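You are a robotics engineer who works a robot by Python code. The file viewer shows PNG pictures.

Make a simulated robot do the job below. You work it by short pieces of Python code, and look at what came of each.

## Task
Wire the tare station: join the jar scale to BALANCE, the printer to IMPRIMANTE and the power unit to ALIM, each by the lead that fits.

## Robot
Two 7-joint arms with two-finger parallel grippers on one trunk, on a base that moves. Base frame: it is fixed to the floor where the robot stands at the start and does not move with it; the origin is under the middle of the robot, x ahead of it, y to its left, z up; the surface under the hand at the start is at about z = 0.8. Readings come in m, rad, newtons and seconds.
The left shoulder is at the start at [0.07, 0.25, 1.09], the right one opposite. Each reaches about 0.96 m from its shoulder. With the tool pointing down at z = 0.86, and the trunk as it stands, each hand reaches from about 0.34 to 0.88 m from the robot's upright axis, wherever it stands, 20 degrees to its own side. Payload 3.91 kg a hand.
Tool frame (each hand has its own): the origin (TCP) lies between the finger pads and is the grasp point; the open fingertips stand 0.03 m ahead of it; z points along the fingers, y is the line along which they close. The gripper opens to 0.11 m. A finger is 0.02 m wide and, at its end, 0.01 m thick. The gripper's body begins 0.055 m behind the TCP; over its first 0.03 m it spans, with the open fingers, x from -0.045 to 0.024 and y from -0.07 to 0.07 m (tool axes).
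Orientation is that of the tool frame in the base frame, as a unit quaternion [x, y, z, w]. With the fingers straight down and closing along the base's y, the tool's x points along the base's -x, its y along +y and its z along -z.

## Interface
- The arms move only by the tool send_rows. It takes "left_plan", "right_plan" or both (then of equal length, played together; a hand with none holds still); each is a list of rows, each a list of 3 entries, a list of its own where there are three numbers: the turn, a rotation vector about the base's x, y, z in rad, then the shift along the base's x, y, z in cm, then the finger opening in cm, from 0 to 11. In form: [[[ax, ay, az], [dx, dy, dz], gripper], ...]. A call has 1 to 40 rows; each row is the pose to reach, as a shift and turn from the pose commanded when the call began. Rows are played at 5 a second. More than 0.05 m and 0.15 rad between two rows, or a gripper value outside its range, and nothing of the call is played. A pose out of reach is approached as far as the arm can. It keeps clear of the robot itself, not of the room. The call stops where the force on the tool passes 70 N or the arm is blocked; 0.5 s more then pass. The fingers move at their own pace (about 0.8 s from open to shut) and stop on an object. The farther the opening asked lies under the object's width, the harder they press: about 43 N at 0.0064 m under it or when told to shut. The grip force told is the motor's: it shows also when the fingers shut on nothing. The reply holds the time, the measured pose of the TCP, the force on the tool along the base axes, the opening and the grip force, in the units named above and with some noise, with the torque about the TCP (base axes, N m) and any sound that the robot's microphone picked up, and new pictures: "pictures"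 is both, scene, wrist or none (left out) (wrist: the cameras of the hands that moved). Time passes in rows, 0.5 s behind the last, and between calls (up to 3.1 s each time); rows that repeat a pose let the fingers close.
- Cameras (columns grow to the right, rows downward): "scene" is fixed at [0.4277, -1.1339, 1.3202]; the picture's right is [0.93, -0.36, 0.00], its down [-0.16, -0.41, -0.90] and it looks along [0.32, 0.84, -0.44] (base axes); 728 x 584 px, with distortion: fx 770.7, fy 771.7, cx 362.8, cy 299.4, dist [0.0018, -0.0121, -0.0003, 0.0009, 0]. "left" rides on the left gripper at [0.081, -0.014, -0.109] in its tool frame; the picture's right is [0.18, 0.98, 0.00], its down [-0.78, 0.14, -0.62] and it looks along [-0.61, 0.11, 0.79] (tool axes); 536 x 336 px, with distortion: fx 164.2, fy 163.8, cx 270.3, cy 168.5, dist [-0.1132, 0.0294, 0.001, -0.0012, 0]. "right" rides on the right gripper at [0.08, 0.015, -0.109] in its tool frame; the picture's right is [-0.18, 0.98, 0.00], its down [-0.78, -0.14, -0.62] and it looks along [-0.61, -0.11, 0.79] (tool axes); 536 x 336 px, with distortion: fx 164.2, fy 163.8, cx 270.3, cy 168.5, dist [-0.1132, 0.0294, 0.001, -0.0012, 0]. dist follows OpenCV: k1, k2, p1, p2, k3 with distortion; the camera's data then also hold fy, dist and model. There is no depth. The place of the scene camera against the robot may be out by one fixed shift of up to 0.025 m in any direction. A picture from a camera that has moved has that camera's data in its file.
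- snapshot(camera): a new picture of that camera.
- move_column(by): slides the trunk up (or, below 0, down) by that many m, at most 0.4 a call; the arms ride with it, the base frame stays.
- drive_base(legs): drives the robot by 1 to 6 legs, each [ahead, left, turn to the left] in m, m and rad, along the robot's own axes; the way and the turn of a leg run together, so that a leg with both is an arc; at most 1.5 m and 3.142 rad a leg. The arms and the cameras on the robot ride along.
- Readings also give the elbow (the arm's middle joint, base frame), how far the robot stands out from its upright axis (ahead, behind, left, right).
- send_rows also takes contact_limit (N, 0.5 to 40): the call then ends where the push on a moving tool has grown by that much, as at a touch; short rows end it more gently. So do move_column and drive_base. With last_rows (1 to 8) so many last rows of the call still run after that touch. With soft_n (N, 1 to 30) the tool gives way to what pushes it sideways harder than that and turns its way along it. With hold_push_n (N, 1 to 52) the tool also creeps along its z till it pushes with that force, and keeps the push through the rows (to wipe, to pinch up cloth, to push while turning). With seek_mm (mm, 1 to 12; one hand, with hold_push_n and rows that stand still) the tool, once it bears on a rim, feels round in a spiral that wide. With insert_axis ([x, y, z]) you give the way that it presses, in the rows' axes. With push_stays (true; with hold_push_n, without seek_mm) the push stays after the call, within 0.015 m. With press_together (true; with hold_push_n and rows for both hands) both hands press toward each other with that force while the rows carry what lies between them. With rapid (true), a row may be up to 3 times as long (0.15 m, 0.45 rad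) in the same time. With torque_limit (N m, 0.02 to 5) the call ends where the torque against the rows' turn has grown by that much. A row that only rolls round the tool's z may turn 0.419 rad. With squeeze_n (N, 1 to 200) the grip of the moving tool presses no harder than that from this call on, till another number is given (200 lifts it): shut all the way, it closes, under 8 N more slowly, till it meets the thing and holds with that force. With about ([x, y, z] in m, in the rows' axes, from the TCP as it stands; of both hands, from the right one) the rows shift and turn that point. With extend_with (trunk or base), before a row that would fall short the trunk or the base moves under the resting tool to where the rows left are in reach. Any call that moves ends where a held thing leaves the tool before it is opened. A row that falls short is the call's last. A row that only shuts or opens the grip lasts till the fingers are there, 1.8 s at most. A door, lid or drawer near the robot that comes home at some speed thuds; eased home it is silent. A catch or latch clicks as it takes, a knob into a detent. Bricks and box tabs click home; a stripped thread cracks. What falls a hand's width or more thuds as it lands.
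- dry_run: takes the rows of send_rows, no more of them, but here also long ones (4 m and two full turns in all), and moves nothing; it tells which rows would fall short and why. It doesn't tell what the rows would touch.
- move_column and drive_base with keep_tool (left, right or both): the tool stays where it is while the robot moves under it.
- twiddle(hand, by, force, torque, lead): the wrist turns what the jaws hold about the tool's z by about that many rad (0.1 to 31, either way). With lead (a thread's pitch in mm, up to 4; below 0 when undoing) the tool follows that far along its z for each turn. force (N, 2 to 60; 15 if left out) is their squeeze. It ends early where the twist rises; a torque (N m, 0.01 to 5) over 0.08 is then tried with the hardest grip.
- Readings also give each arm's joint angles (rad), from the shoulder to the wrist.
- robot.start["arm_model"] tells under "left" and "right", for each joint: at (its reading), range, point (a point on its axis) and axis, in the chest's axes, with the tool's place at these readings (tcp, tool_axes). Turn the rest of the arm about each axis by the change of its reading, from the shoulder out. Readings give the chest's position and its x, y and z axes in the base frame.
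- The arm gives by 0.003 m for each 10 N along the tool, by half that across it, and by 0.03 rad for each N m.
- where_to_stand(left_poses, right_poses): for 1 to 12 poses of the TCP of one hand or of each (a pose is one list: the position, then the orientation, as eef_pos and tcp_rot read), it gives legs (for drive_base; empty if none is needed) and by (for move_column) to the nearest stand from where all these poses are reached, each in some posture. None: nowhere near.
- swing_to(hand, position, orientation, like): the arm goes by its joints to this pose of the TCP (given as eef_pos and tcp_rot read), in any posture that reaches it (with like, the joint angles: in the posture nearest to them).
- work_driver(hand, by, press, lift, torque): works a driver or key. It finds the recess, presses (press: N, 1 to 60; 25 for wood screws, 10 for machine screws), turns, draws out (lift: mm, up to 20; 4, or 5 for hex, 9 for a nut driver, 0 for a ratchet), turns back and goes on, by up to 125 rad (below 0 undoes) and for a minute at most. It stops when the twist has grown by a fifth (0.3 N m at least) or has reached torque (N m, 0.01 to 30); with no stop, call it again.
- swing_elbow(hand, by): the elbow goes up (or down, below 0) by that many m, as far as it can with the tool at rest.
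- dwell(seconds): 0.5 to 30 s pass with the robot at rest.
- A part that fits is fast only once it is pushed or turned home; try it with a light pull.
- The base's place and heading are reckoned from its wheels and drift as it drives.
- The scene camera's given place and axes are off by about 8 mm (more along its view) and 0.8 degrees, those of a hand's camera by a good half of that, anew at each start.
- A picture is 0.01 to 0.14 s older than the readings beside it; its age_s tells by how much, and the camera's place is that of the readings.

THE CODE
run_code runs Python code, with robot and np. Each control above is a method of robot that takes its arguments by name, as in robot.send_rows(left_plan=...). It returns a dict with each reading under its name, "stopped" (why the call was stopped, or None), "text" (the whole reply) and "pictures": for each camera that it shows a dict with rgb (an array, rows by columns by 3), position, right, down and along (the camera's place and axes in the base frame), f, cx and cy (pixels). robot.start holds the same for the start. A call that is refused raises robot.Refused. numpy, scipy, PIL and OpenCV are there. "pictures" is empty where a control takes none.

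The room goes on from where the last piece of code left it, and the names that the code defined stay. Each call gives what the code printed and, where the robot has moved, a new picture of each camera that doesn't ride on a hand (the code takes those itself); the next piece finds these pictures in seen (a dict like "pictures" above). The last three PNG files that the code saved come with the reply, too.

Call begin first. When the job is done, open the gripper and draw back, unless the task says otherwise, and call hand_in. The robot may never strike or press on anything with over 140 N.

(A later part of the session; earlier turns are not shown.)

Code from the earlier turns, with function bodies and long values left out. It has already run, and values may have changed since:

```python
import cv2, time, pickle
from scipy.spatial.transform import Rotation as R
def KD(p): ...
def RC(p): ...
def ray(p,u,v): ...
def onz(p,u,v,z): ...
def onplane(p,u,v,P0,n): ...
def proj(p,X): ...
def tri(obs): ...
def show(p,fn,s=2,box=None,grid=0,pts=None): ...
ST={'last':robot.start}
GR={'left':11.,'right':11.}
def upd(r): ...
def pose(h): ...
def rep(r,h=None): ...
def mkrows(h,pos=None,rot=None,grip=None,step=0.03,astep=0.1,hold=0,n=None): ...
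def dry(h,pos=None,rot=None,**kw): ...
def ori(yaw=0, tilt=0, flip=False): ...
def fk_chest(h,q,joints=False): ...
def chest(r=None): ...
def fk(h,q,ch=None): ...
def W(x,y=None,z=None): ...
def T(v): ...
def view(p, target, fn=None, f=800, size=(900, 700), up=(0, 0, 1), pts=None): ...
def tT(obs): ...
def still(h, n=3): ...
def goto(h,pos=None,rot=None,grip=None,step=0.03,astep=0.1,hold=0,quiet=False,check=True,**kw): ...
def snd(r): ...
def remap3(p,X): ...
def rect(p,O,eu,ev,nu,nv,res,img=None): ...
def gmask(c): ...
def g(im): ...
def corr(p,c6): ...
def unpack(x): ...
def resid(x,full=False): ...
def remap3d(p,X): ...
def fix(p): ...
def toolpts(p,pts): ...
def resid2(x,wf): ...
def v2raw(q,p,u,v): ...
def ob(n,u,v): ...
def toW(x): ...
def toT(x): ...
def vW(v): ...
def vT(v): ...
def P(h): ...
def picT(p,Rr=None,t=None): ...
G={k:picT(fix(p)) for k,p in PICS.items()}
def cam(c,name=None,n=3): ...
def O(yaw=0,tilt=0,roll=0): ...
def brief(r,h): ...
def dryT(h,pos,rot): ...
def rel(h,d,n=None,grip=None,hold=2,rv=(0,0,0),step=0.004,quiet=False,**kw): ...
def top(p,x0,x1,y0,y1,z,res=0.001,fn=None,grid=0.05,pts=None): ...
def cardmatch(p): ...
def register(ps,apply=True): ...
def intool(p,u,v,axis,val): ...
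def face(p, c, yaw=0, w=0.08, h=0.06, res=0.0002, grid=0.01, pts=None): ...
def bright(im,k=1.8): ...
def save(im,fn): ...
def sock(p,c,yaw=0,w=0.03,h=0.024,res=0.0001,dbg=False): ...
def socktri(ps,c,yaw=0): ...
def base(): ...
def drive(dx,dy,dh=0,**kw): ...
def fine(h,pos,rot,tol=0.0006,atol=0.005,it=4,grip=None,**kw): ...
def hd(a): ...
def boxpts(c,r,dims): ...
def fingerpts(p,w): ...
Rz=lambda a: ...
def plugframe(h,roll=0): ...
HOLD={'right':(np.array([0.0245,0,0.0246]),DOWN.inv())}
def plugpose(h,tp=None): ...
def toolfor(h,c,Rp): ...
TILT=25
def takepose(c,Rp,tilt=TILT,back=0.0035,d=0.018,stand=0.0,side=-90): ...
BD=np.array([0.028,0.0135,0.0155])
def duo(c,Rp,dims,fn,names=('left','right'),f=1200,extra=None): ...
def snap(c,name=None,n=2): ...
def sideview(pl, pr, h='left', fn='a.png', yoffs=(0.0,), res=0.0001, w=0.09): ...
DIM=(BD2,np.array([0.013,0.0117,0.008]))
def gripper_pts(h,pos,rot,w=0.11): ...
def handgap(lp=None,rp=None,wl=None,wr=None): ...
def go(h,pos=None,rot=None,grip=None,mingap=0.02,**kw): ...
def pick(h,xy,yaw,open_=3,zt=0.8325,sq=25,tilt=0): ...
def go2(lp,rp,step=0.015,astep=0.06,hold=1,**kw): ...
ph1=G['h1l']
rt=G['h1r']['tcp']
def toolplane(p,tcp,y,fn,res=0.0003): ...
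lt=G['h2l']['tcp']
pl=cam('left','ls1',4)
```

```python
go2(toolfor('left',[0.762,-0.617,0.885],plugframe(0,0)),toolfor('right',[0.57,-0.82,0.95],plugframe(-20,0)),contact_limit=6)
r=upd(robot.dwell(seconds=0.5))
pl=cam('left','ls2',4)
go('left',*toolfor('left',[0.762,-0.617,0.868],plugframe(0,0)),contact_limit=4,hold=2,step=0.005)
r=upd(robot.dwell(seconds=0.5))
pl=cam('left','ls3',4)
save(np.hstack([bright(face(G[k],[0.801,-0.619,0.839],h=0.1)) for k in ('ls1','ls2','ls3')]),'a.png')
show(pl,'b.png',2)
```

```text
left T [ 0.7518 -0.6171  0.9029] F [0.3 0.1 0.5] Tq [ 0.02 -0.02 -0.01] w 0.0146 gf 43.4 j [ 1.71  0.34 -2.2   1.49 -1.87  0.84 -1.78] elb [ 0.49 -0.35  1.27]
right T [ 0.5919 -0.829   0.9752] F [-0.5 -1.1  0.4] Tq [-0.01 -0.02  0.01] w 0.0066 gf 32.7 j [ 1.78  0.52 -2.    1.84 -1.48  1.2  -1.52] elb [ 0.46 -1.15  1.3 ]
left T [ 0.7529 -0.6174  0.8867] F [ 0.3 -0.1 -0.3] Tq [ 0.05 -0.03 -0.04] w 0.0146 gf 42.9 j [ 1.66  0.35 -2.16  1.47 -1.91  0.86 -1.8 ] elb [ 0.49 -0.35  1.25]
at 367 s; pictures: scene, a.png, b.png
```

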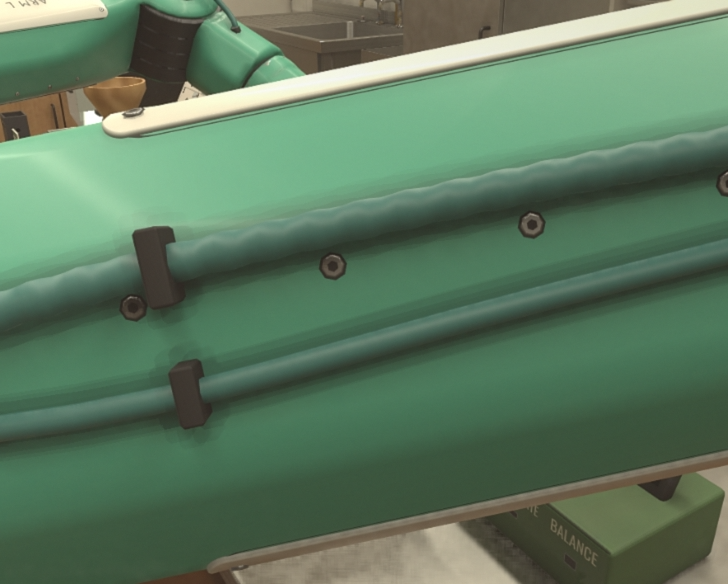

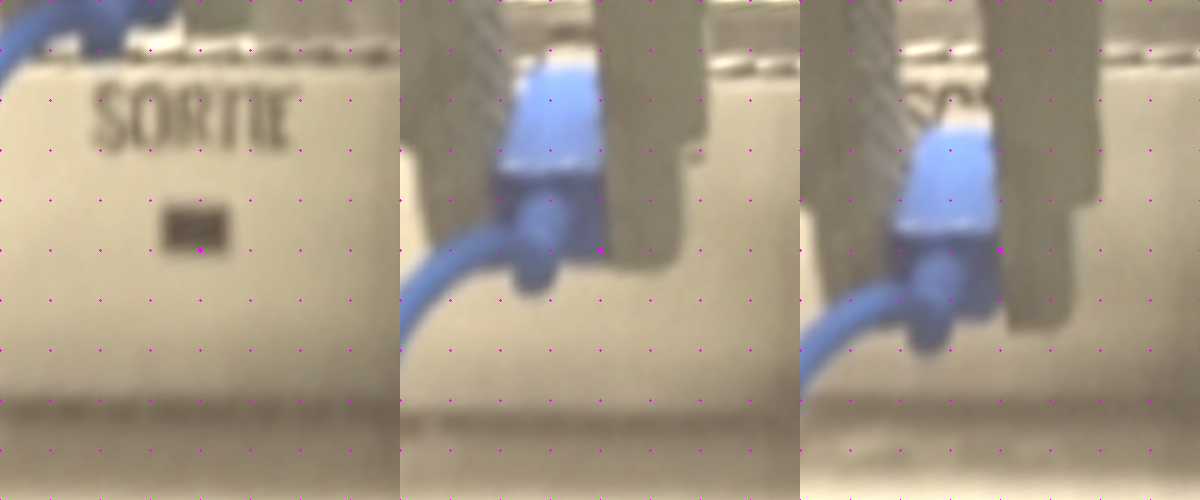

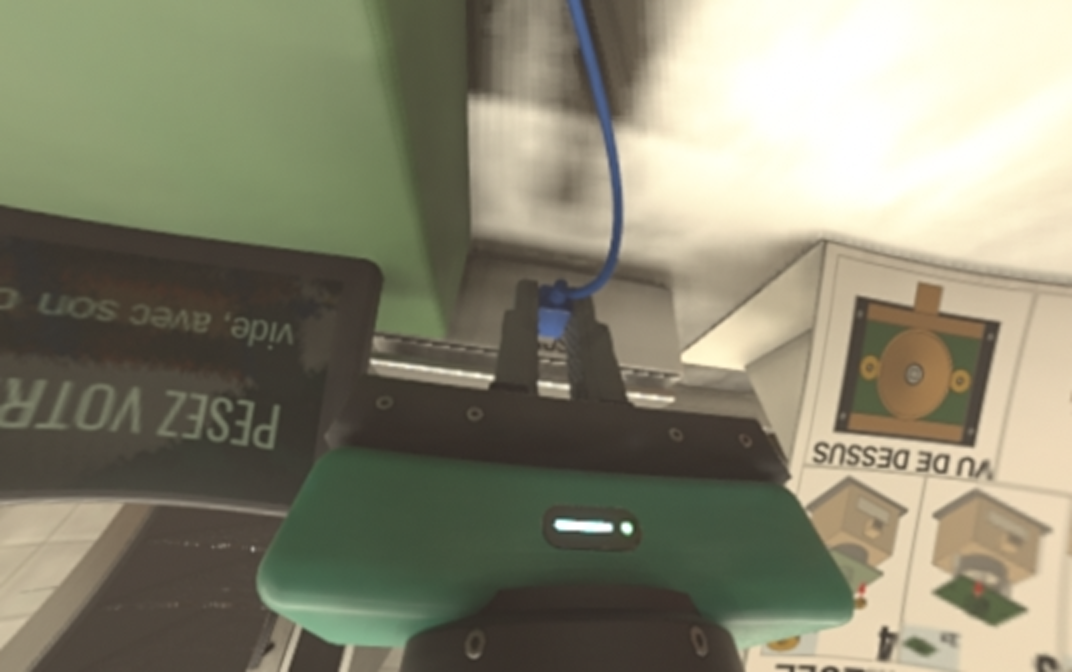

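```python
def aim(pl,c,yaw=0,w=0.05,h=0.06,res=0.0001,k=1.8,h_='left'):
    # face view with the model nose (its tip, and where it would meet the face) drawn in
    im=bright(face(pl,c,yaw,w,h,res,grid=0.005),k); pc_,Rp=plugpose(h_,pl['tcp']); bd,nd=DIM
    e=Rz(yaw).apply([0,-1.,0]); n=hd(yaw); c=np.array(c,float)
    def px(X):
        o=pl['position']; Y=o+(X-o)*((c-o)@n)/((X-o)@n); return (int(round(((Y-c)@e+w/2)/res)),int(round((h/2-(Y-c)[2])/res)))
    tipx=bd[0]/2+nd[0]; tip=pc_+Rp.apply([tipx,0,0]); gap=(c-tip)@n/(Rp.apply([1,0,0])@n)
    def quad(x,d): return np.array([px(pc_+Rp.apply([x,a*d[1]/2,b*d[2]/2])) for a,b in((-1,-1),(-1,1),(1,1),(1,-1))])
    cv2.polylines(im,[quad(tipx,nd)],True,(255,255,0),1); cv2.polylines(im,[quad(tipx+gap,nd)],True,(255,0,0),1)
    cv2.polylines(im,[quad(bd[0]/2,bd),quad(-bd[0]/2,bd)],True,(0,255,255),1)
    print('tip',tip,'gap',round(gap,4),'hit',tip+Rp.apply([gap,0,0]),'plug rpy',np.round(Rp.as_euler('xyz',degrees=True),1))
    return im
go('left',*toolfor('left',[0.760,-0.618,0.838],plugframe(-0.7,0)),contact_limit=4,hold=2,step=0.005)
r=upd(robot.dwell(seconds=0.5))
pl=cam('left','ls4',5); save(aim(pl,[0.801,-0.619,0.839],w=0.07,h=0.09),'a.png')
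```

```text
ERR 0.0130 0.006
left T [ 0.7489 -0.6167  0.8699] F [0.8 1.3 0.6] Tq [0.   0.22 0.  ] w 0.0146 gf 43.2 j [ 1.63  0.34 -2.17  1.46 -1.94  0.84 -1.79] elb [ 0.49 -0.35  1.24]
STOPPED stopped in row 5 (left hand): the force on the tool changed by as much as was asked; the commanded pose now lies on the row's line, as far along as the tool got
tip [ 0.7861 -0.617   0.8497] gap 0.0149 hit [ 0.801  -0.6172  0.8497] plug rpy [ 0.3  0.2 -0.6]
at 370 s; pictures: scene, a.png
```

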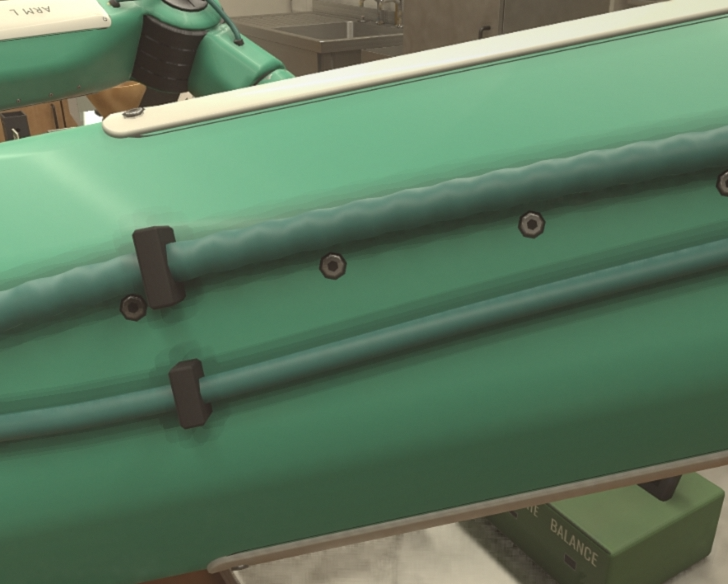

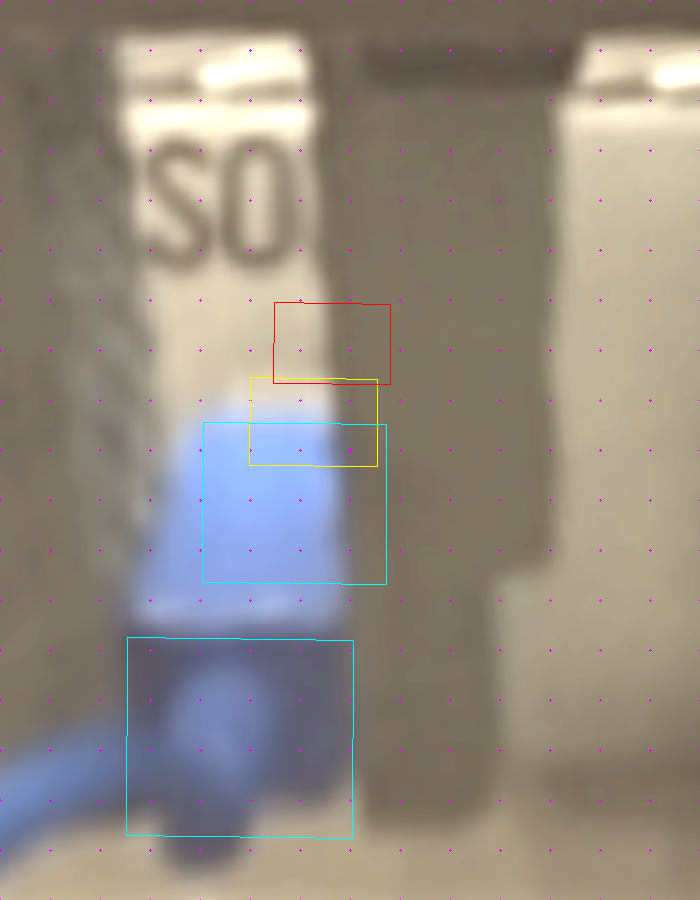

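```python
r=rel('left',[0.002,0,0.002],step=0.002,hold=1,quiet=True)
r=rel('left',[0.008,-0.0035,0],step=0.002,hold=2,contact_limit=3)
r=rel('left',[0,0,-0.0115],step=0.0015,hold=3,contact_limit=3)
r=upd(robot.dwell(seconds=0.5)); brief(r,'left')
pl=cam('left','ls5',5); save(aim(pl,[0.801,-0.619,0.839],w=0.07,h=0.09,k=1.5),'a.png')
```

```text
left T [ 0.7603 -0.6203  0.8708] F [-0.   0.  -0.2] Tq [0.04 0.   0.01] w 0.0146 gf 43.2 j [ 1.63  0.33 -2.16  1.42 -1.92  0.84 -1.82] elb [ 0.49 -0.36  1.24]
left T [ 0.7614 -0.6207  0.8597] F [ 0.1 -0.3  0.1] Tq [-0.04  0.01 -0.04] w 0.0146 gf 43.0 j [ 1.61  0.32 -2.17  1.4  -1.93  0.83 -1.81] elb [ 0.5  -0.36  1.23]
left T [ 0.7614 -0.6208  0.8596] F [-0.1 -0.3 -0.2] Tq [ 0.01 -0.02 -0.02] w 0.0146 gf 43.2 j [ 1.61  0.32 -2.17  1.4  -1.93  0.83 -1.81] elb [ 0.5  -0.36  1.23]
tip [ 0.7995 -0.6212  0.8417] gap 0.0015 hit [ 0.801  -0.6212  0.8417] plug rpy [ 0.2 -0.1 -0.6]
at 375 s; pictures: scene, a.png
```

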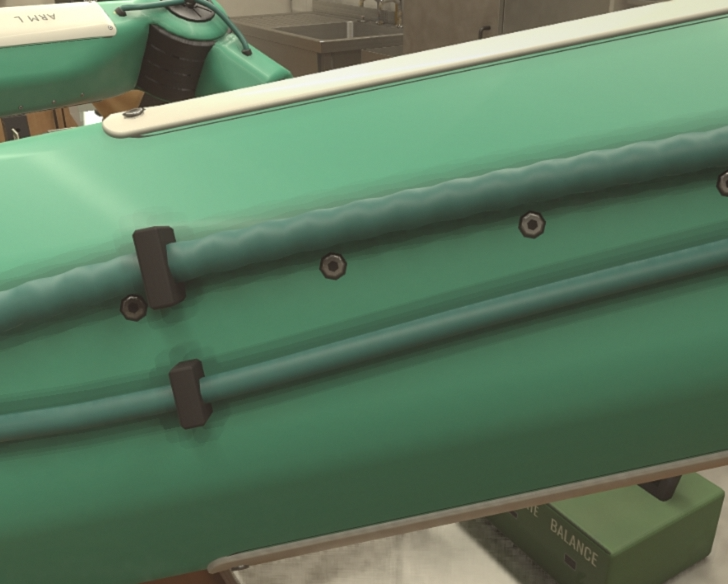

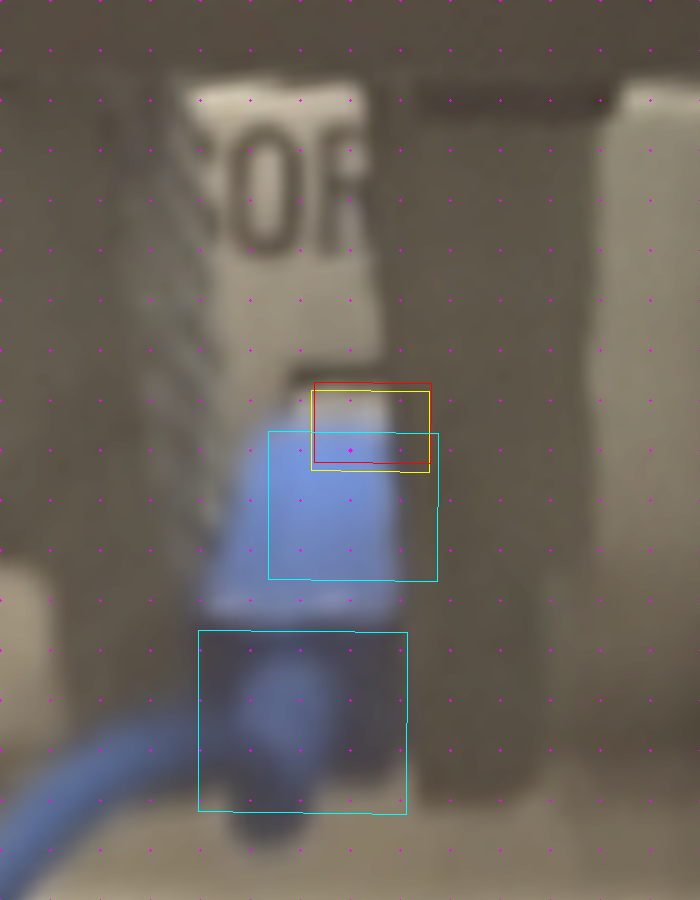

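```python
r=rel('left',[0,0.0007,-0.0004],step=0.002,hold=2,quiet=True)
x0=P('left')[0][0]
r=rel('left',list(hd(-0.7)*0.016),step=0.001,hold=2,contact_limit=7)
print('advance',P('left')[0][0]-x0)
r=upd(robot.dwell(seconds=0.5)); brief(r,'left')
pl=cam('left','ls6',5); save(aim(pl,[0.801,-0.619,0.839],w=0.07,h=0.09,k=1.5),'a.png')
```

```text
left T [ 0.7674 -0.6211  0.8594] F [-2.1  0.3 -1.3] Tq [-0.    0.03 -0.02] w 0.0146 gf 42.9 j [ 1.6   0.31 -2.16  1.37 -1.9   0.83 -1.85] elb [ 0.5  -0.37  1.23]
STOPPED stopped in row 12 (left hand): the force on the tool changed by as much as was asked; the commanded pose now lies on the row's line, as far along as the tool got
advance 0.007095494008403258
left T [ 0.7673 -0.621   0.8593] F [-2.9 -0.2 -0.4] Tq [ 0.03  0.03 -0.03] w 0.0146 gf 42.9 j [ 1.6   0.31 -2.16  1.37 -1.91  0.82 -1.85] elb [ 0.5  -0.36  1.23]
tip [ 0.8052 -0.6213  0.8406] gap -0.0042 hit [ 0.801  -0.6212  0.8406] plug rpy [-0.   0.2 -0.8]
at 379 s; pictures: scene, a.png
```

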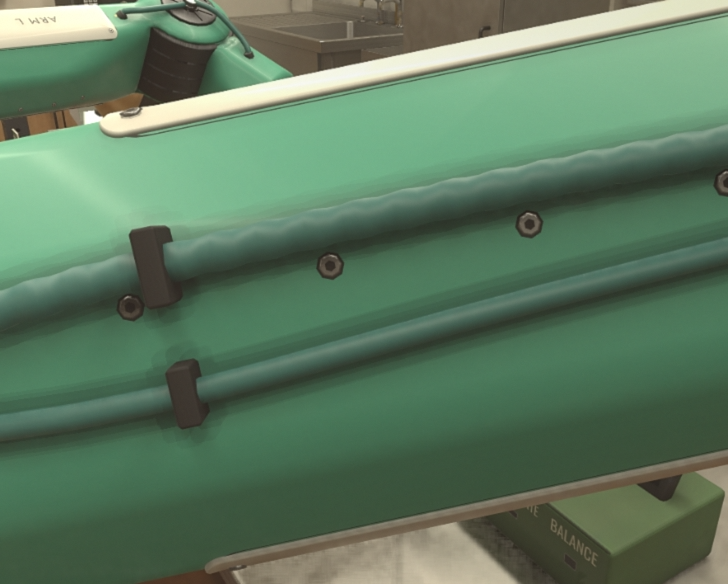

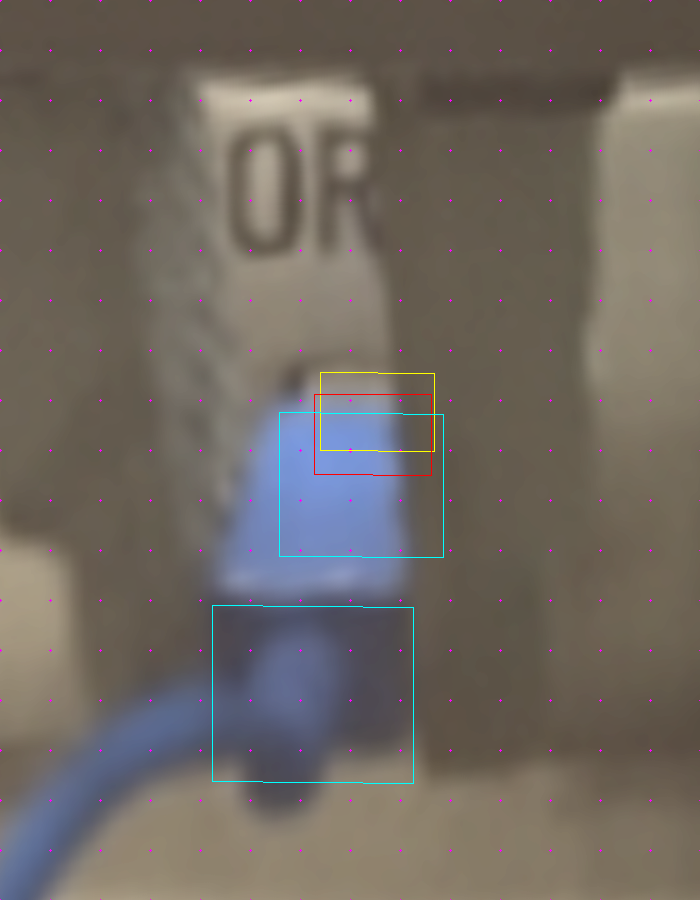

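```python
def seek(h,yaw,push=14,mm=3,n=5):
    x0=P(h)[0]
    rows=[[[0,0,0],[0,0,0],float(GR[h])]]*n
    r=upd(robot.send_rows(**{h+'_plan':rows},hold_push_n=push,seek_mm=mm,insert_axis=list(map(float,vW(hd(yaw))))))
    brief(r,h); print('moved mm (along,left,up)',np.round(Rz(yaw).inv().apply(P(h)[0]-x0)*1000,1))
    print([l for l in r['text'].split('\n') if not any(l.startswith(k) for k in ('left_','right_','time','trunk','robot','stands','chest'))])
    return r
r=rel('left',[-0.002,0.0003,-0.0012],step=0.002,hold=2)
r=seek('left',-0.7)
r=upd(robot.dwell(seconds=0.5)); brief(r,'left')
pl=cam('left','ls7',5); save(aim(pl,[0.805,-0.619,0.839],w=0.07,h=0.09,k=1.5),'a.png')
```

```text
left T [ 0.7664 -0.621   0.858 ] F [-0.1 -0.2 -0.2] Tq [ 0.01 -0.02  0.01] w 0.0146 gf 43.0 j [ 1.6   0.32 -2.16  1.38 -1.92  0.82 -1.84] elb [ 0.5  -0.37  1.23]
left T [ 0.7806 -0.6183  0.8599] F [-6.9  1.1  0.9] Tq [-0.02 -0.04  0.02] w 0.0146 gf 43.1 j [ 1.58  0.29 -2.14  1.28 -1.81  0.85 -1.96] elb [ 0.5  -0.37  1.22]
STOPPED stopped in row 5 (left hand): it sank and bears again, or is held from two sides; the commanded pose is now the measured one
  >> heard: snap
moved mm (along,left,up) [14.2  2.8  1.9]
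["left joints allow a turn about the tool's z of: [1.047, -5.585]", 'the left tool went since the first touch: [0.0097, 0.0014, 0.0013]', 'heard: snap', 'stopped in row 5 (left hand): it sank and bears again, or is held from two sides; the commanded pose is now the measured one']
left T [ 0.7806 -0.6183  0.8599] F [-4.3  1.7  2. ] Tq [-0.01 -0.04  0.01] w 0.0146 gf 42.8 j [ 1.58  0.29 -2.14  1.28 -1.81  0.85 -1.96] elb [ 0.5  -0.37  1.22]
tip [ 0.8178 -0.6199  0.8381] gap -0.0128 hit [ 0.805  -0.6199  0.8387] plug rpy [ 0.5  2.5 -0.1]
at 384 s; pictures: scene, a.png
```

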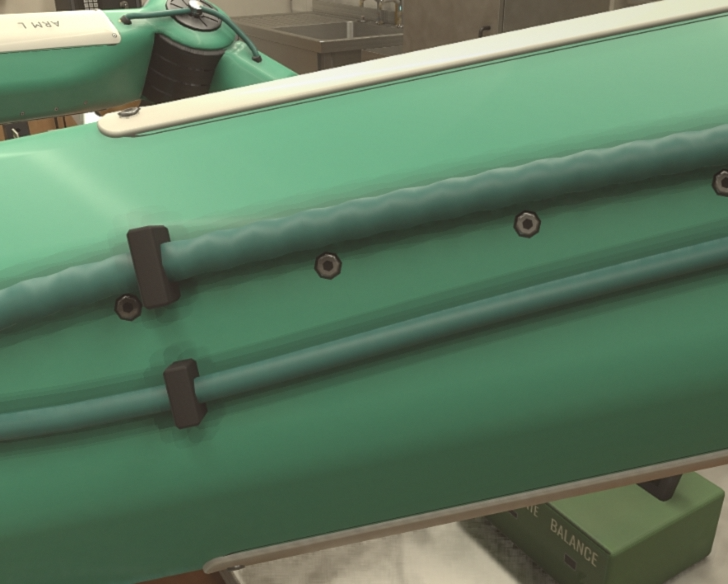

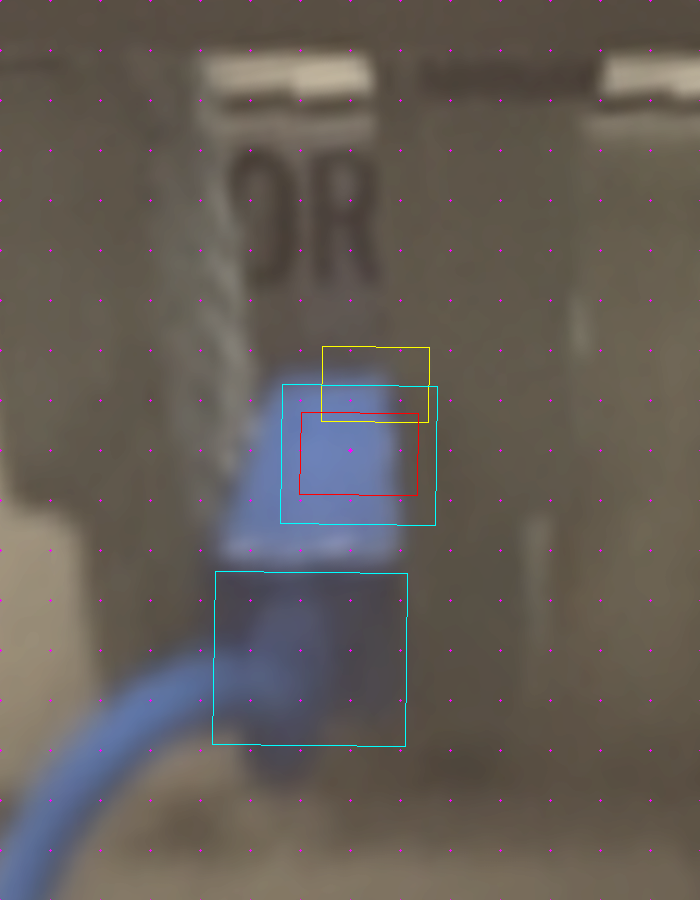

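```python
for d in (-0.002,-0.0015):
    r=rel('left',[d,0,0],step=0.001,hold=4)
```

```text
left T [ 0.7804 -0.6184  0.8597] F [2.8 1.4 1. ] Tq [ 0.03 -0.17  0.  ] w 0.0146 gf 42.8 j [ 1.58  0.29 -2.14  1.29 -1.82  0.85 -1.94] elb [ 0.5  -0.37  1.23]
left T [ 0.7804 -0.6184  0.8597] F [7.1 1.5 0. ] Tq [ 0.05 -0.15  0.02] w 0.0146 gf 42.7 j [ 1.58  0.29 -2.14  1.3  -1.82  0.85 -1.94] elb [ 0.5  -0.37  1.23]
at 387 s; pictures: scene
```

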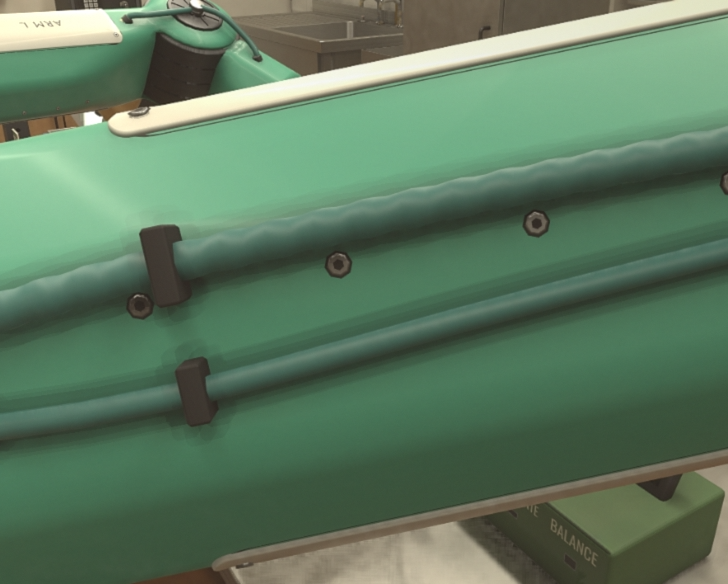

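```python
r=rel('left',[0.003,0,0],step=0.001,hold=3)
r=rel('left',[0,0,0],grip=3.0,hold=4)
r=rel('left',[-0.008,0,0.05],step=0.005,hold=1,contact_limit=4)
r=rel('left',[-0.02,0.0,0.05],step=0.008,hold=2,grip=4.5,contact_limit=6)
pl=cam('left','ls8',4); view(pl,[0.79,-0.62,0.84],'a.png',f=1000); show(cam('right'),'b.png',2)
```

```text
left T [ 0.7804 -0.6183  0.8598] F [-0.7  0.6  2.8] Tq [ 0.04 -0.15  0.02] w 0.0146 gf 43.1 j [ 1.58  0.29 -2.14  1.29 -1.82  0.85 -1.95] elb [ 0.5  -0.37  1.23]
left T [ 0.7815 -0.619   0.858 ] F [-0.   0.2  0.3] Tq [-0.01  0.   -0.01] w 0.0298 gf 0.1 j [ 1.58  0.29 -2.14  1.29 -1.82  0.85 -1.95] elb [ 0.5  -0.37  1.23]
left T [ 0.774  -0.6213  0.9092] F [-0.2 -0.2 -0.3] Tq [-0.01  0.01  0.02] w 0.0298 gf 0.0 j [ 1.66  0.33 -2.11  1.38 -1.78  0.91 -1.95] elb [ 0.49 -0.36  1.26]
left T [ 0.7538 -0.6203  0.9599] F [ 0.2  0.5 -0.2] Tq [-0.02 -0.01 -0.02] w 0.0447 gf 0.1 j [ 1.75  0.38 -2.09  1.5  -1.76  0.98 -1.92] elb [ 0.49 -0.34  1.29]
at 395 s; pictures: scene, a.png, b.png
```

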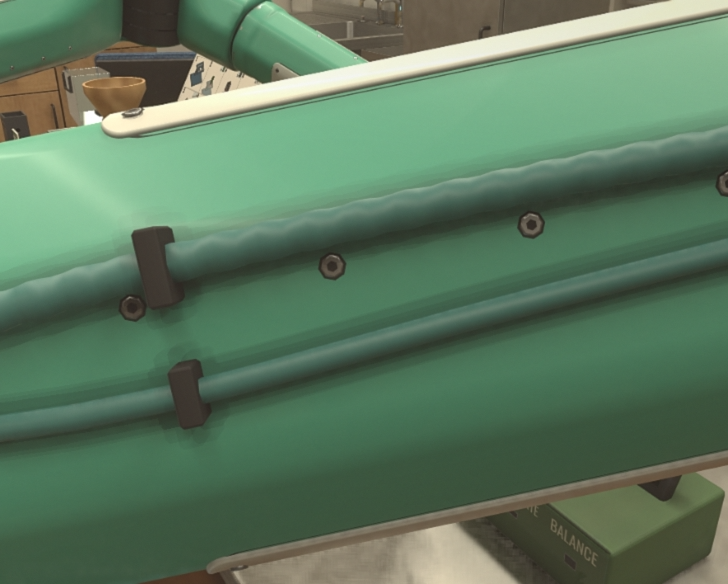

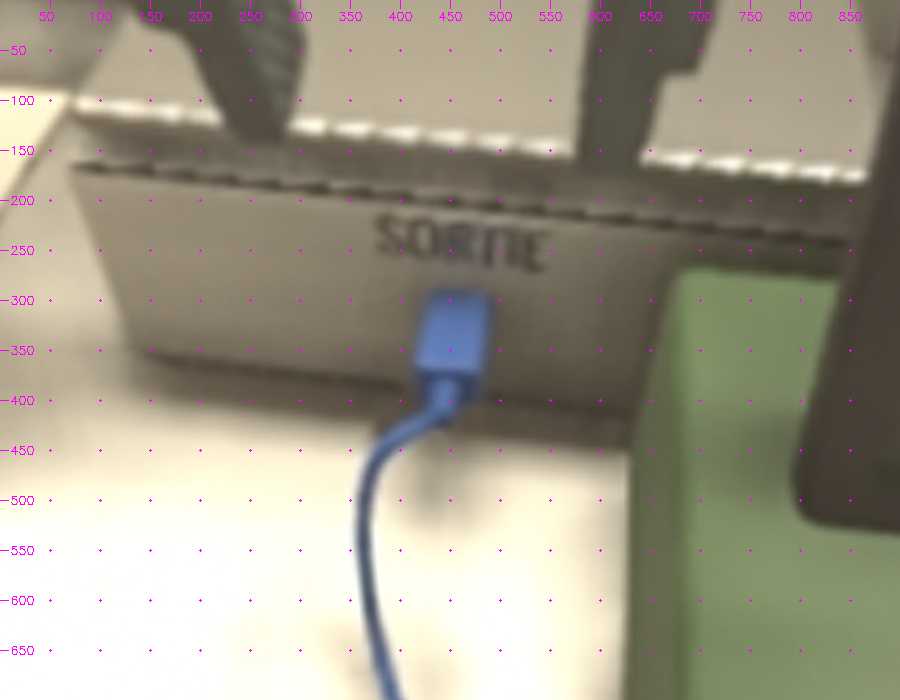

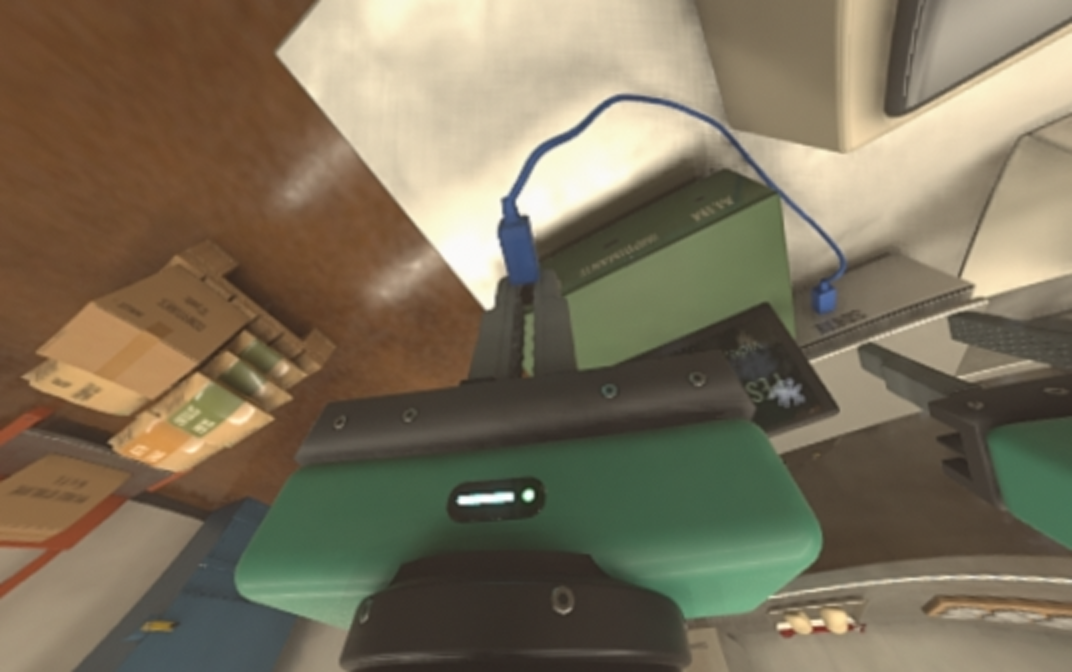

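```python
def handover_approach(Hc,heading=0,dims=None,tilt=TILT,via=None,open_=3.5):
    go('right',*toolfor('right',Hc,plugframe(heading,45)),step=0.012,astep=0.06,hold=2)
    upd(robot.dwell(seconds=0.5))
    c,Rp=plugpose('right')
    if via is not None: go('left',*via,grip=open_,quiet=True)
    go('left',*takepose(c,Rp,tilt,stand=0.05),grip=open_,hold=2,mingap=0.01)
    upd(robot.dwell(seconds=0.5))
    pl=cam('left');pr=cam('right'); c,Rp=plugpose('right',pr['tcp']); duo(c,Rp,dims,'a.png',(pl,pr),f=1500); show(pl,'b.png',2)
def handover_in(dims,tilt=TILT,off=(0,0,0)):
    c,Rp=plugpose('right'); c=c+Rp.apply(off)
    go('left',*takepose(c,Rp,tilt,stand=0.02),hold=1,contact_limit=4,quiet=True,mingap=0.0)
    r=go('left',*takepose(c,Rp,tilt),hold=2,contact_limit=3,step=0.004,quiet=True,mingap=0.0)
    upd(robot.dwell(seconds=0.5))
    c,Rp=plugpose('right'); c=c+Rp.apply(off)
    fine('left',*takepose(c,Rp,tilt),it=1,mingap=0.0); upd(robot.dwell(seconds=0.5))
    pl=cam('left');pr=cam('right'); c,Rp=plugpose('right',pr['tcp']); c=c+Rp.apply(off); duo(c,Rp,dims,'a.png',(pl,pr),f=1500)
    print('plug in left tool',pl['tcp'][1].inv().apply(c-pl['tcp'][0]))
go('left',[0.68,-0.58,1.08],O(0,25,-10),quiet=True)
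handover_approach(np.array([0.58,-0.79,0.98]),0,BD,via=([0.56,-0.66,1.10],O(0,25,-40)))
```

```text
right T [ 0.6042 -0.8092  0.9988] F [ 0.  -0.1 -0.3] Tq [ 0.01 -0.02 -0.02] w 0.0066 gf 32.6 j [ 1.49  0.81 -1.7   1.85 -1.15  0.75 -2.36] elb [ 0.4  -1.25  1.2 ]
left T [ 0.5432 -0.7462  1.0234] F [ 0.4 -0.1  0. ] Tq [ 0.02 -0.    0.  ] w 0.0347 gf 0.0 j [ 1.56  0.61 -1.8   2.19 -2.44  0.74 -0.98] elb [ 0.45 -0.26  1.22]
at 405 s; pictures: scene, a.png, b.png
```

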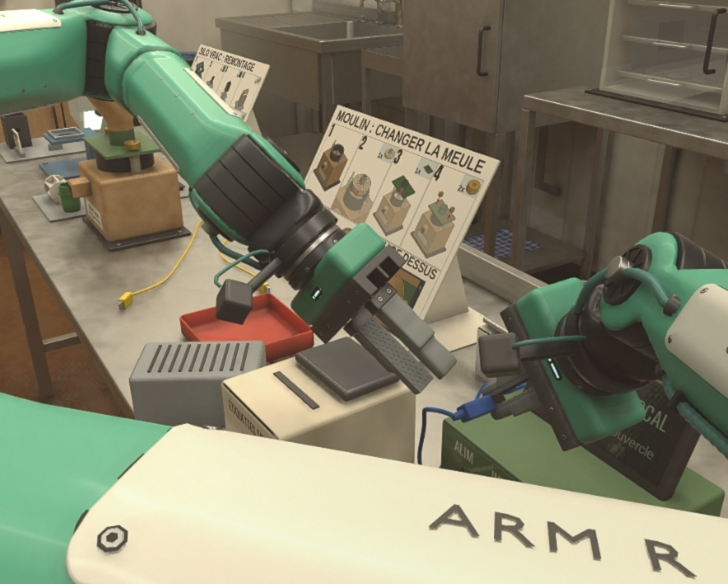

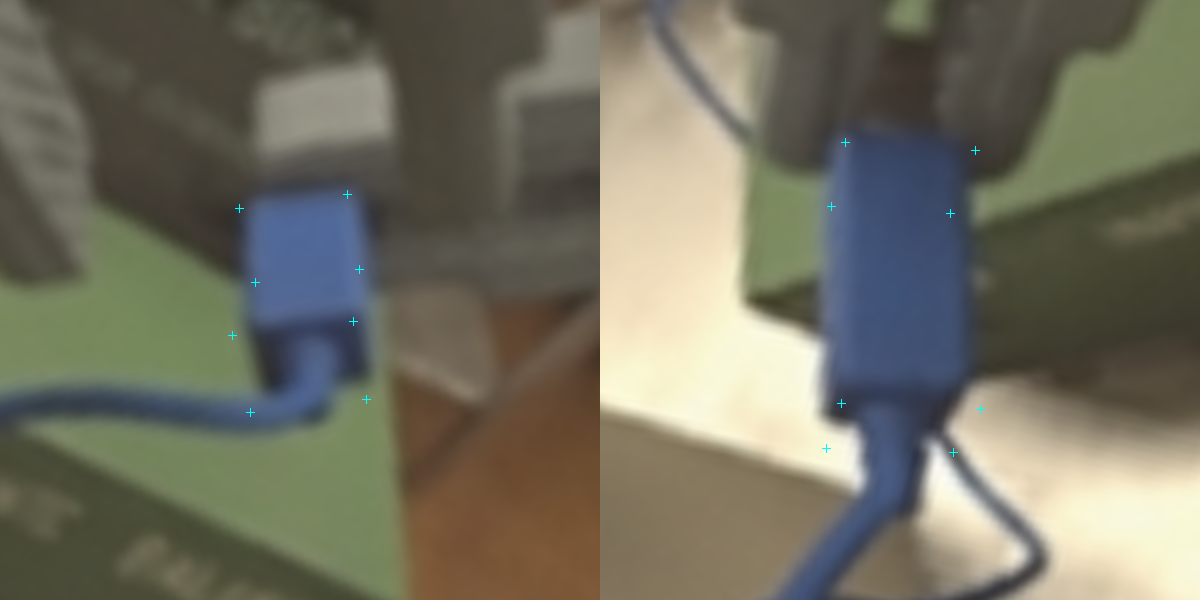

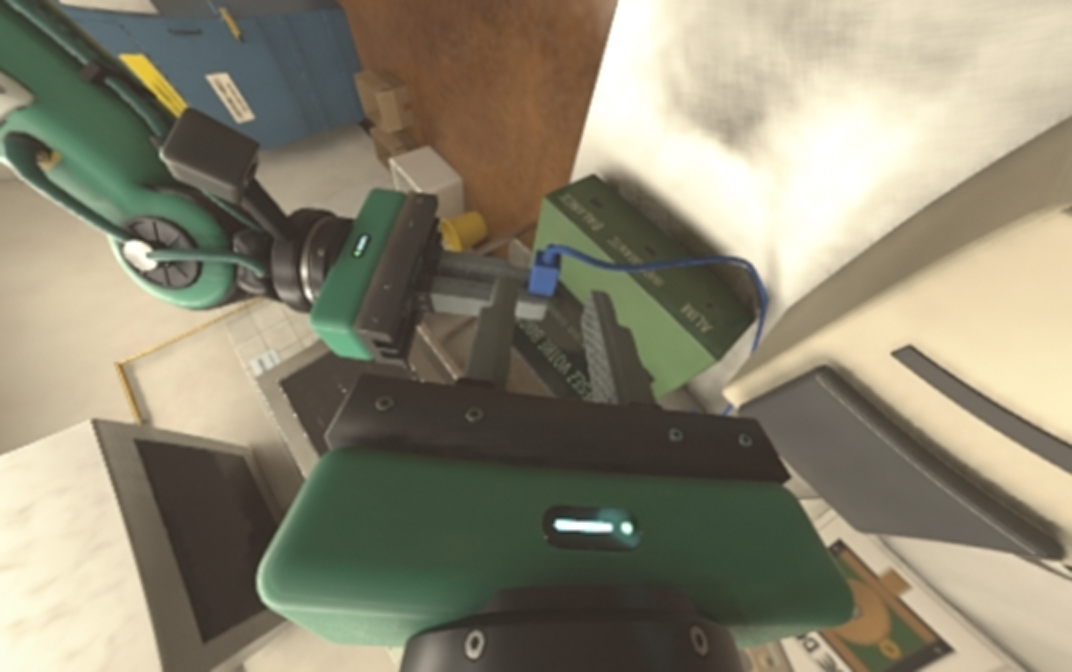

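```python
OFF=np.array([0.001,0.0003,0.001])
handover_in(BD,off=OFF)
```

```text
fine left d mm [-0.9 -1.4  1. ] drot deg [ 0.09 -0.34 -0.22] F [ 0.7  0.1 -0.4] it 1
plug in left tool [-0.0003  0.0004  0.0185]
at 411 s; pictures: scene, a.png
```

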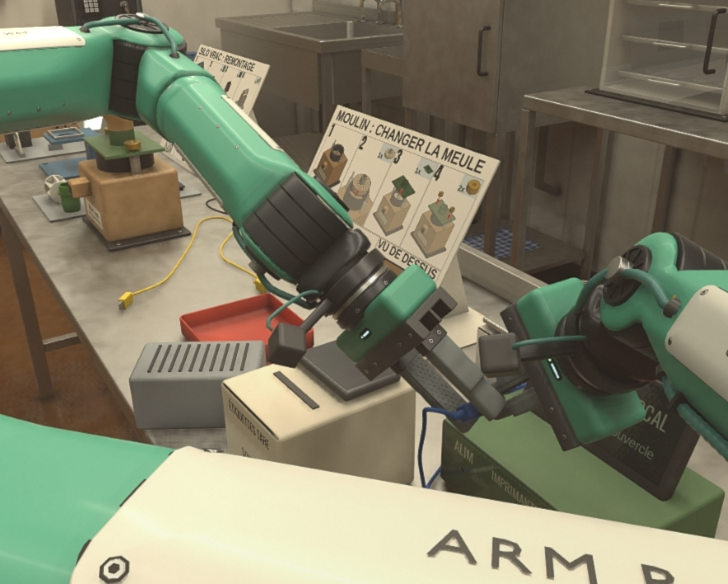

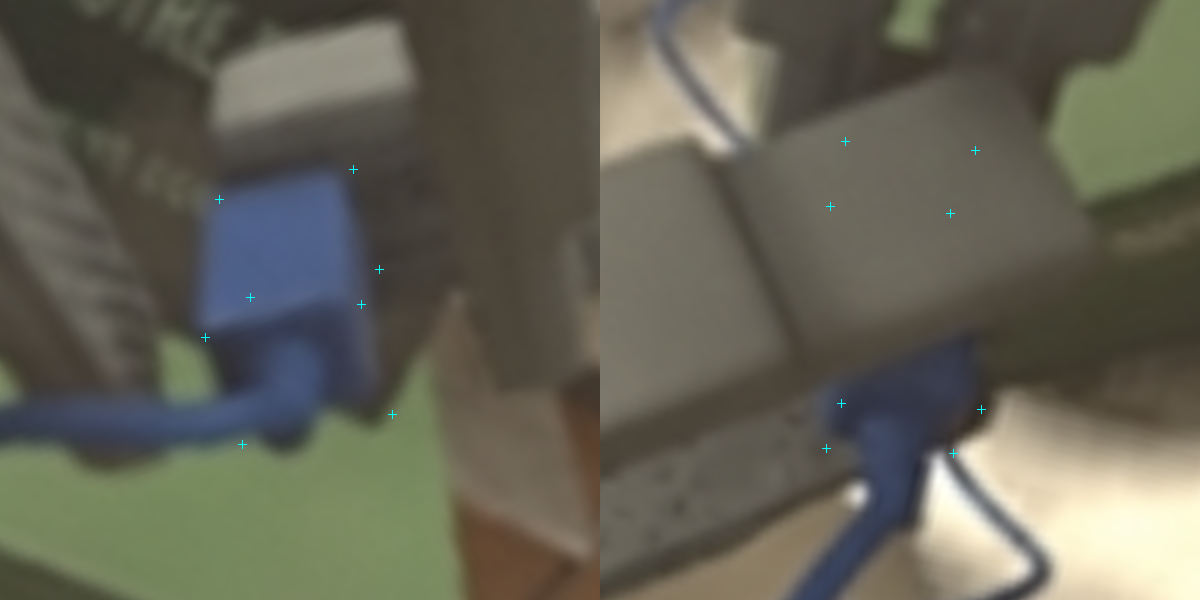

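```python
def inhand_check(dims,off=(0,0,0),tilt=TILT):
    pl=cam('left');pr=cam('right'); c,Rp=plugpose('right',pr['tcp']); c=c+Rp.apply(off); duo(c,Rp,dims,'a.png',(pl,pr),f=1500)
    l=pl['tcp'][1].inv().apply(c-pl['tcp'][0]); t=np.radians(tilt)
    c2,_=plugpose('right'); c2=c2+Rp.apply(off); lp,lr=P('left'); l2=lr.inv().apply(c2-lp)
    print('plug in left tool',l,'by readings',l2,'fingertip corner behind body front mm',np.round(1000*(dims[0]/2-((0.03-l[2])*np.sin(t)+(0.01+l[0])*np.cos(t))),1))
def handover_grip(off=(0,0,0)):
    r=rel('left',[0,0,0],grip=0,hold=6,squeeze_n=200); brief(r,'right')
    pl=cam('left');pr=cam('right'); c,Rp=plugpose('right',pr['tcp']); c=c+Rp.apply(off); lp,lr=pl['tcp']
    HOLD['left']=(lr.inv().apply(c-lp)*[1,0,1],lr.inv()*Rp*R.from_euler('x',-90,degrees=True))
    print(HOLD['left'][0],np.degrees((HOLD['left'][1]*ori(0,TILT)).as_rotvec()))
def handover_release():
    r=rel('right',[0,0,0],grip=3,hold=3,quiet=True)
    rp,rr=P('right')
    r=rel('right',list(rr.apply([-0.01,0,-0.05])),step=0.008)
    upd(robot.dwell(seconds=0.5))
    pl=cam('left');pr=cam('right',n=5)
    c,Rp=plugpose('left',pl['tcp']); bd,nd=DIM
    duo(c,Rp,bd,'a.png',(pl,pr),extra=boxpts(c+Rp.apply([bd[0]/2+nd[0]/2,0,0]),Rp,nd)[4:],f=1500)
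    return pl,pr
r=rel('left',[-0.003,0,0],step=0.001,hold=3); upd(robot.dwell(seconds=0.5))
inhand_check(BD,OFF)
```

```text
left T [ 0.567  -0.7806  0.9942] F [ 0.2 -0.1 -0.1] Tq [-0.02  0.   -0.03] w 0.0347 gf 0.0 j [ 1.52  0.5  -1.81  2.07 -2.47  0.72 -0.98] elb [ 0.47 -0.3   1.2 ]
plug in left tool [-0.0041  0.0004  0.0197] by readings [-0.0059  0.0009  0.0197] fingertip corner behind body front mm 4.3
at 413 s; pictures: scene, a.png
```

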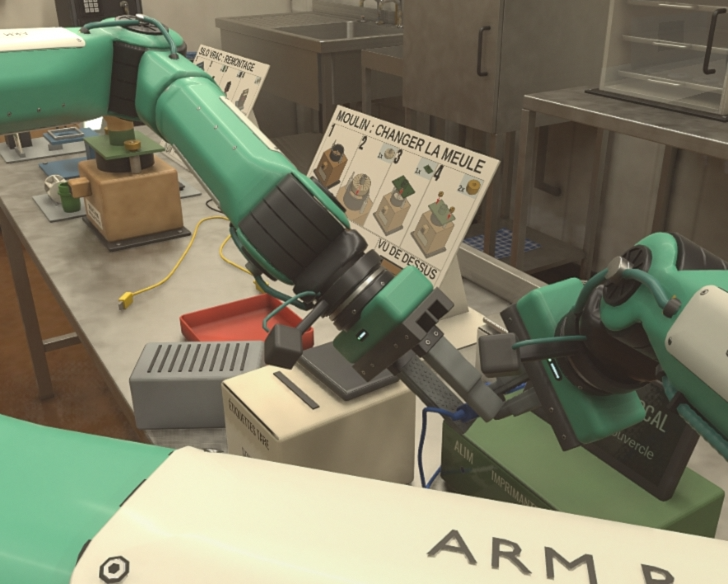

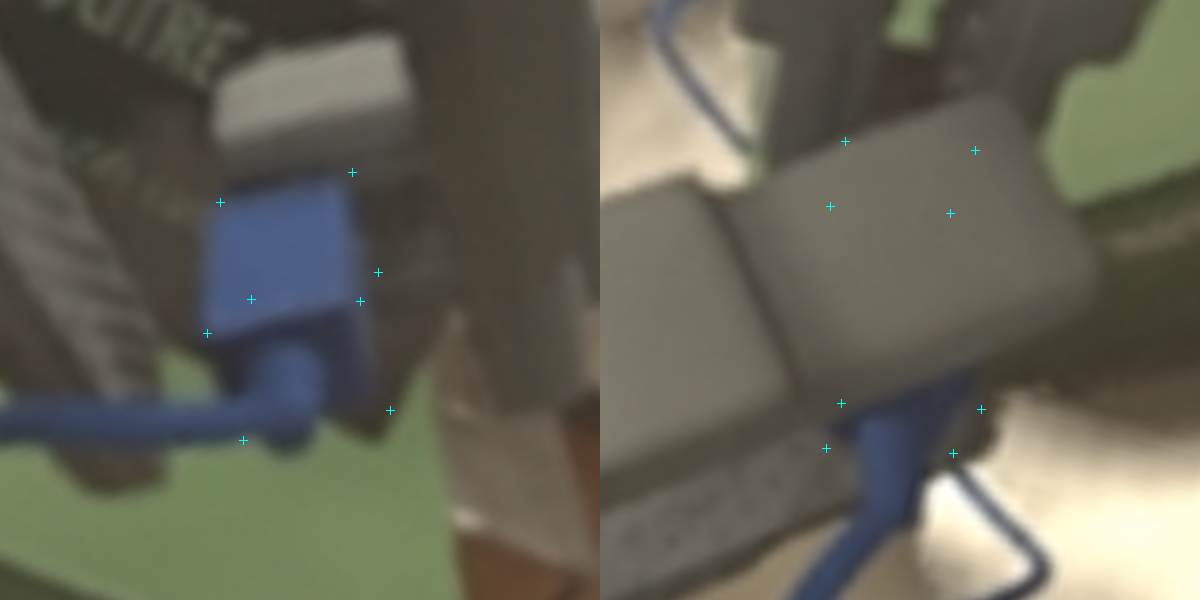

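```python
handover_grip(OFF)
if 0.0135<ST['last']['left_width']<0.016:
    pl,pr=handover_release()
    sideview(pl,pr,fn='b.png',yoffs=(-0.0058,-0.0173))
```

```text
left T [ 0.5674 -0.7802  0.9941] F [-0.2  1.2  0. ] Tq [0.07 0.06 0.08] w 0.0147 gf 43.4 j [ 1.52  0.51 -1.81  2.07 -2.46  0.72 -0.98] elb [ 0.47 -0.29  1.2 ]
right T [ 0.6054 -0.8088  0.9999] F [ 0.2 -1.3  1. ] Tq [-0.06 -0.01 -0.05] w 0.0066 gf 32.6 j [ 1.5   0.82 -1.7   1.85 -1.15  0.76 -2.35] elb [ 0.4  -1.25  1.2 ]
[-0.005   0.      0.0209] [-0.0375 -0.0192  0.3156]
right T [ 0.613  -0.8444  1.034 ] F [ 0.  -0.4 -0.1] Tq [0.01 0.04 0.03] w 0.0299 gf 0.1 j [ 1.52  0.88 -1.64  1.84 -1.08  0.86 -2.41] elb [ 0.38 -1.27  1.21]
at 418 s; pictures: scene, a.png, b.png
```

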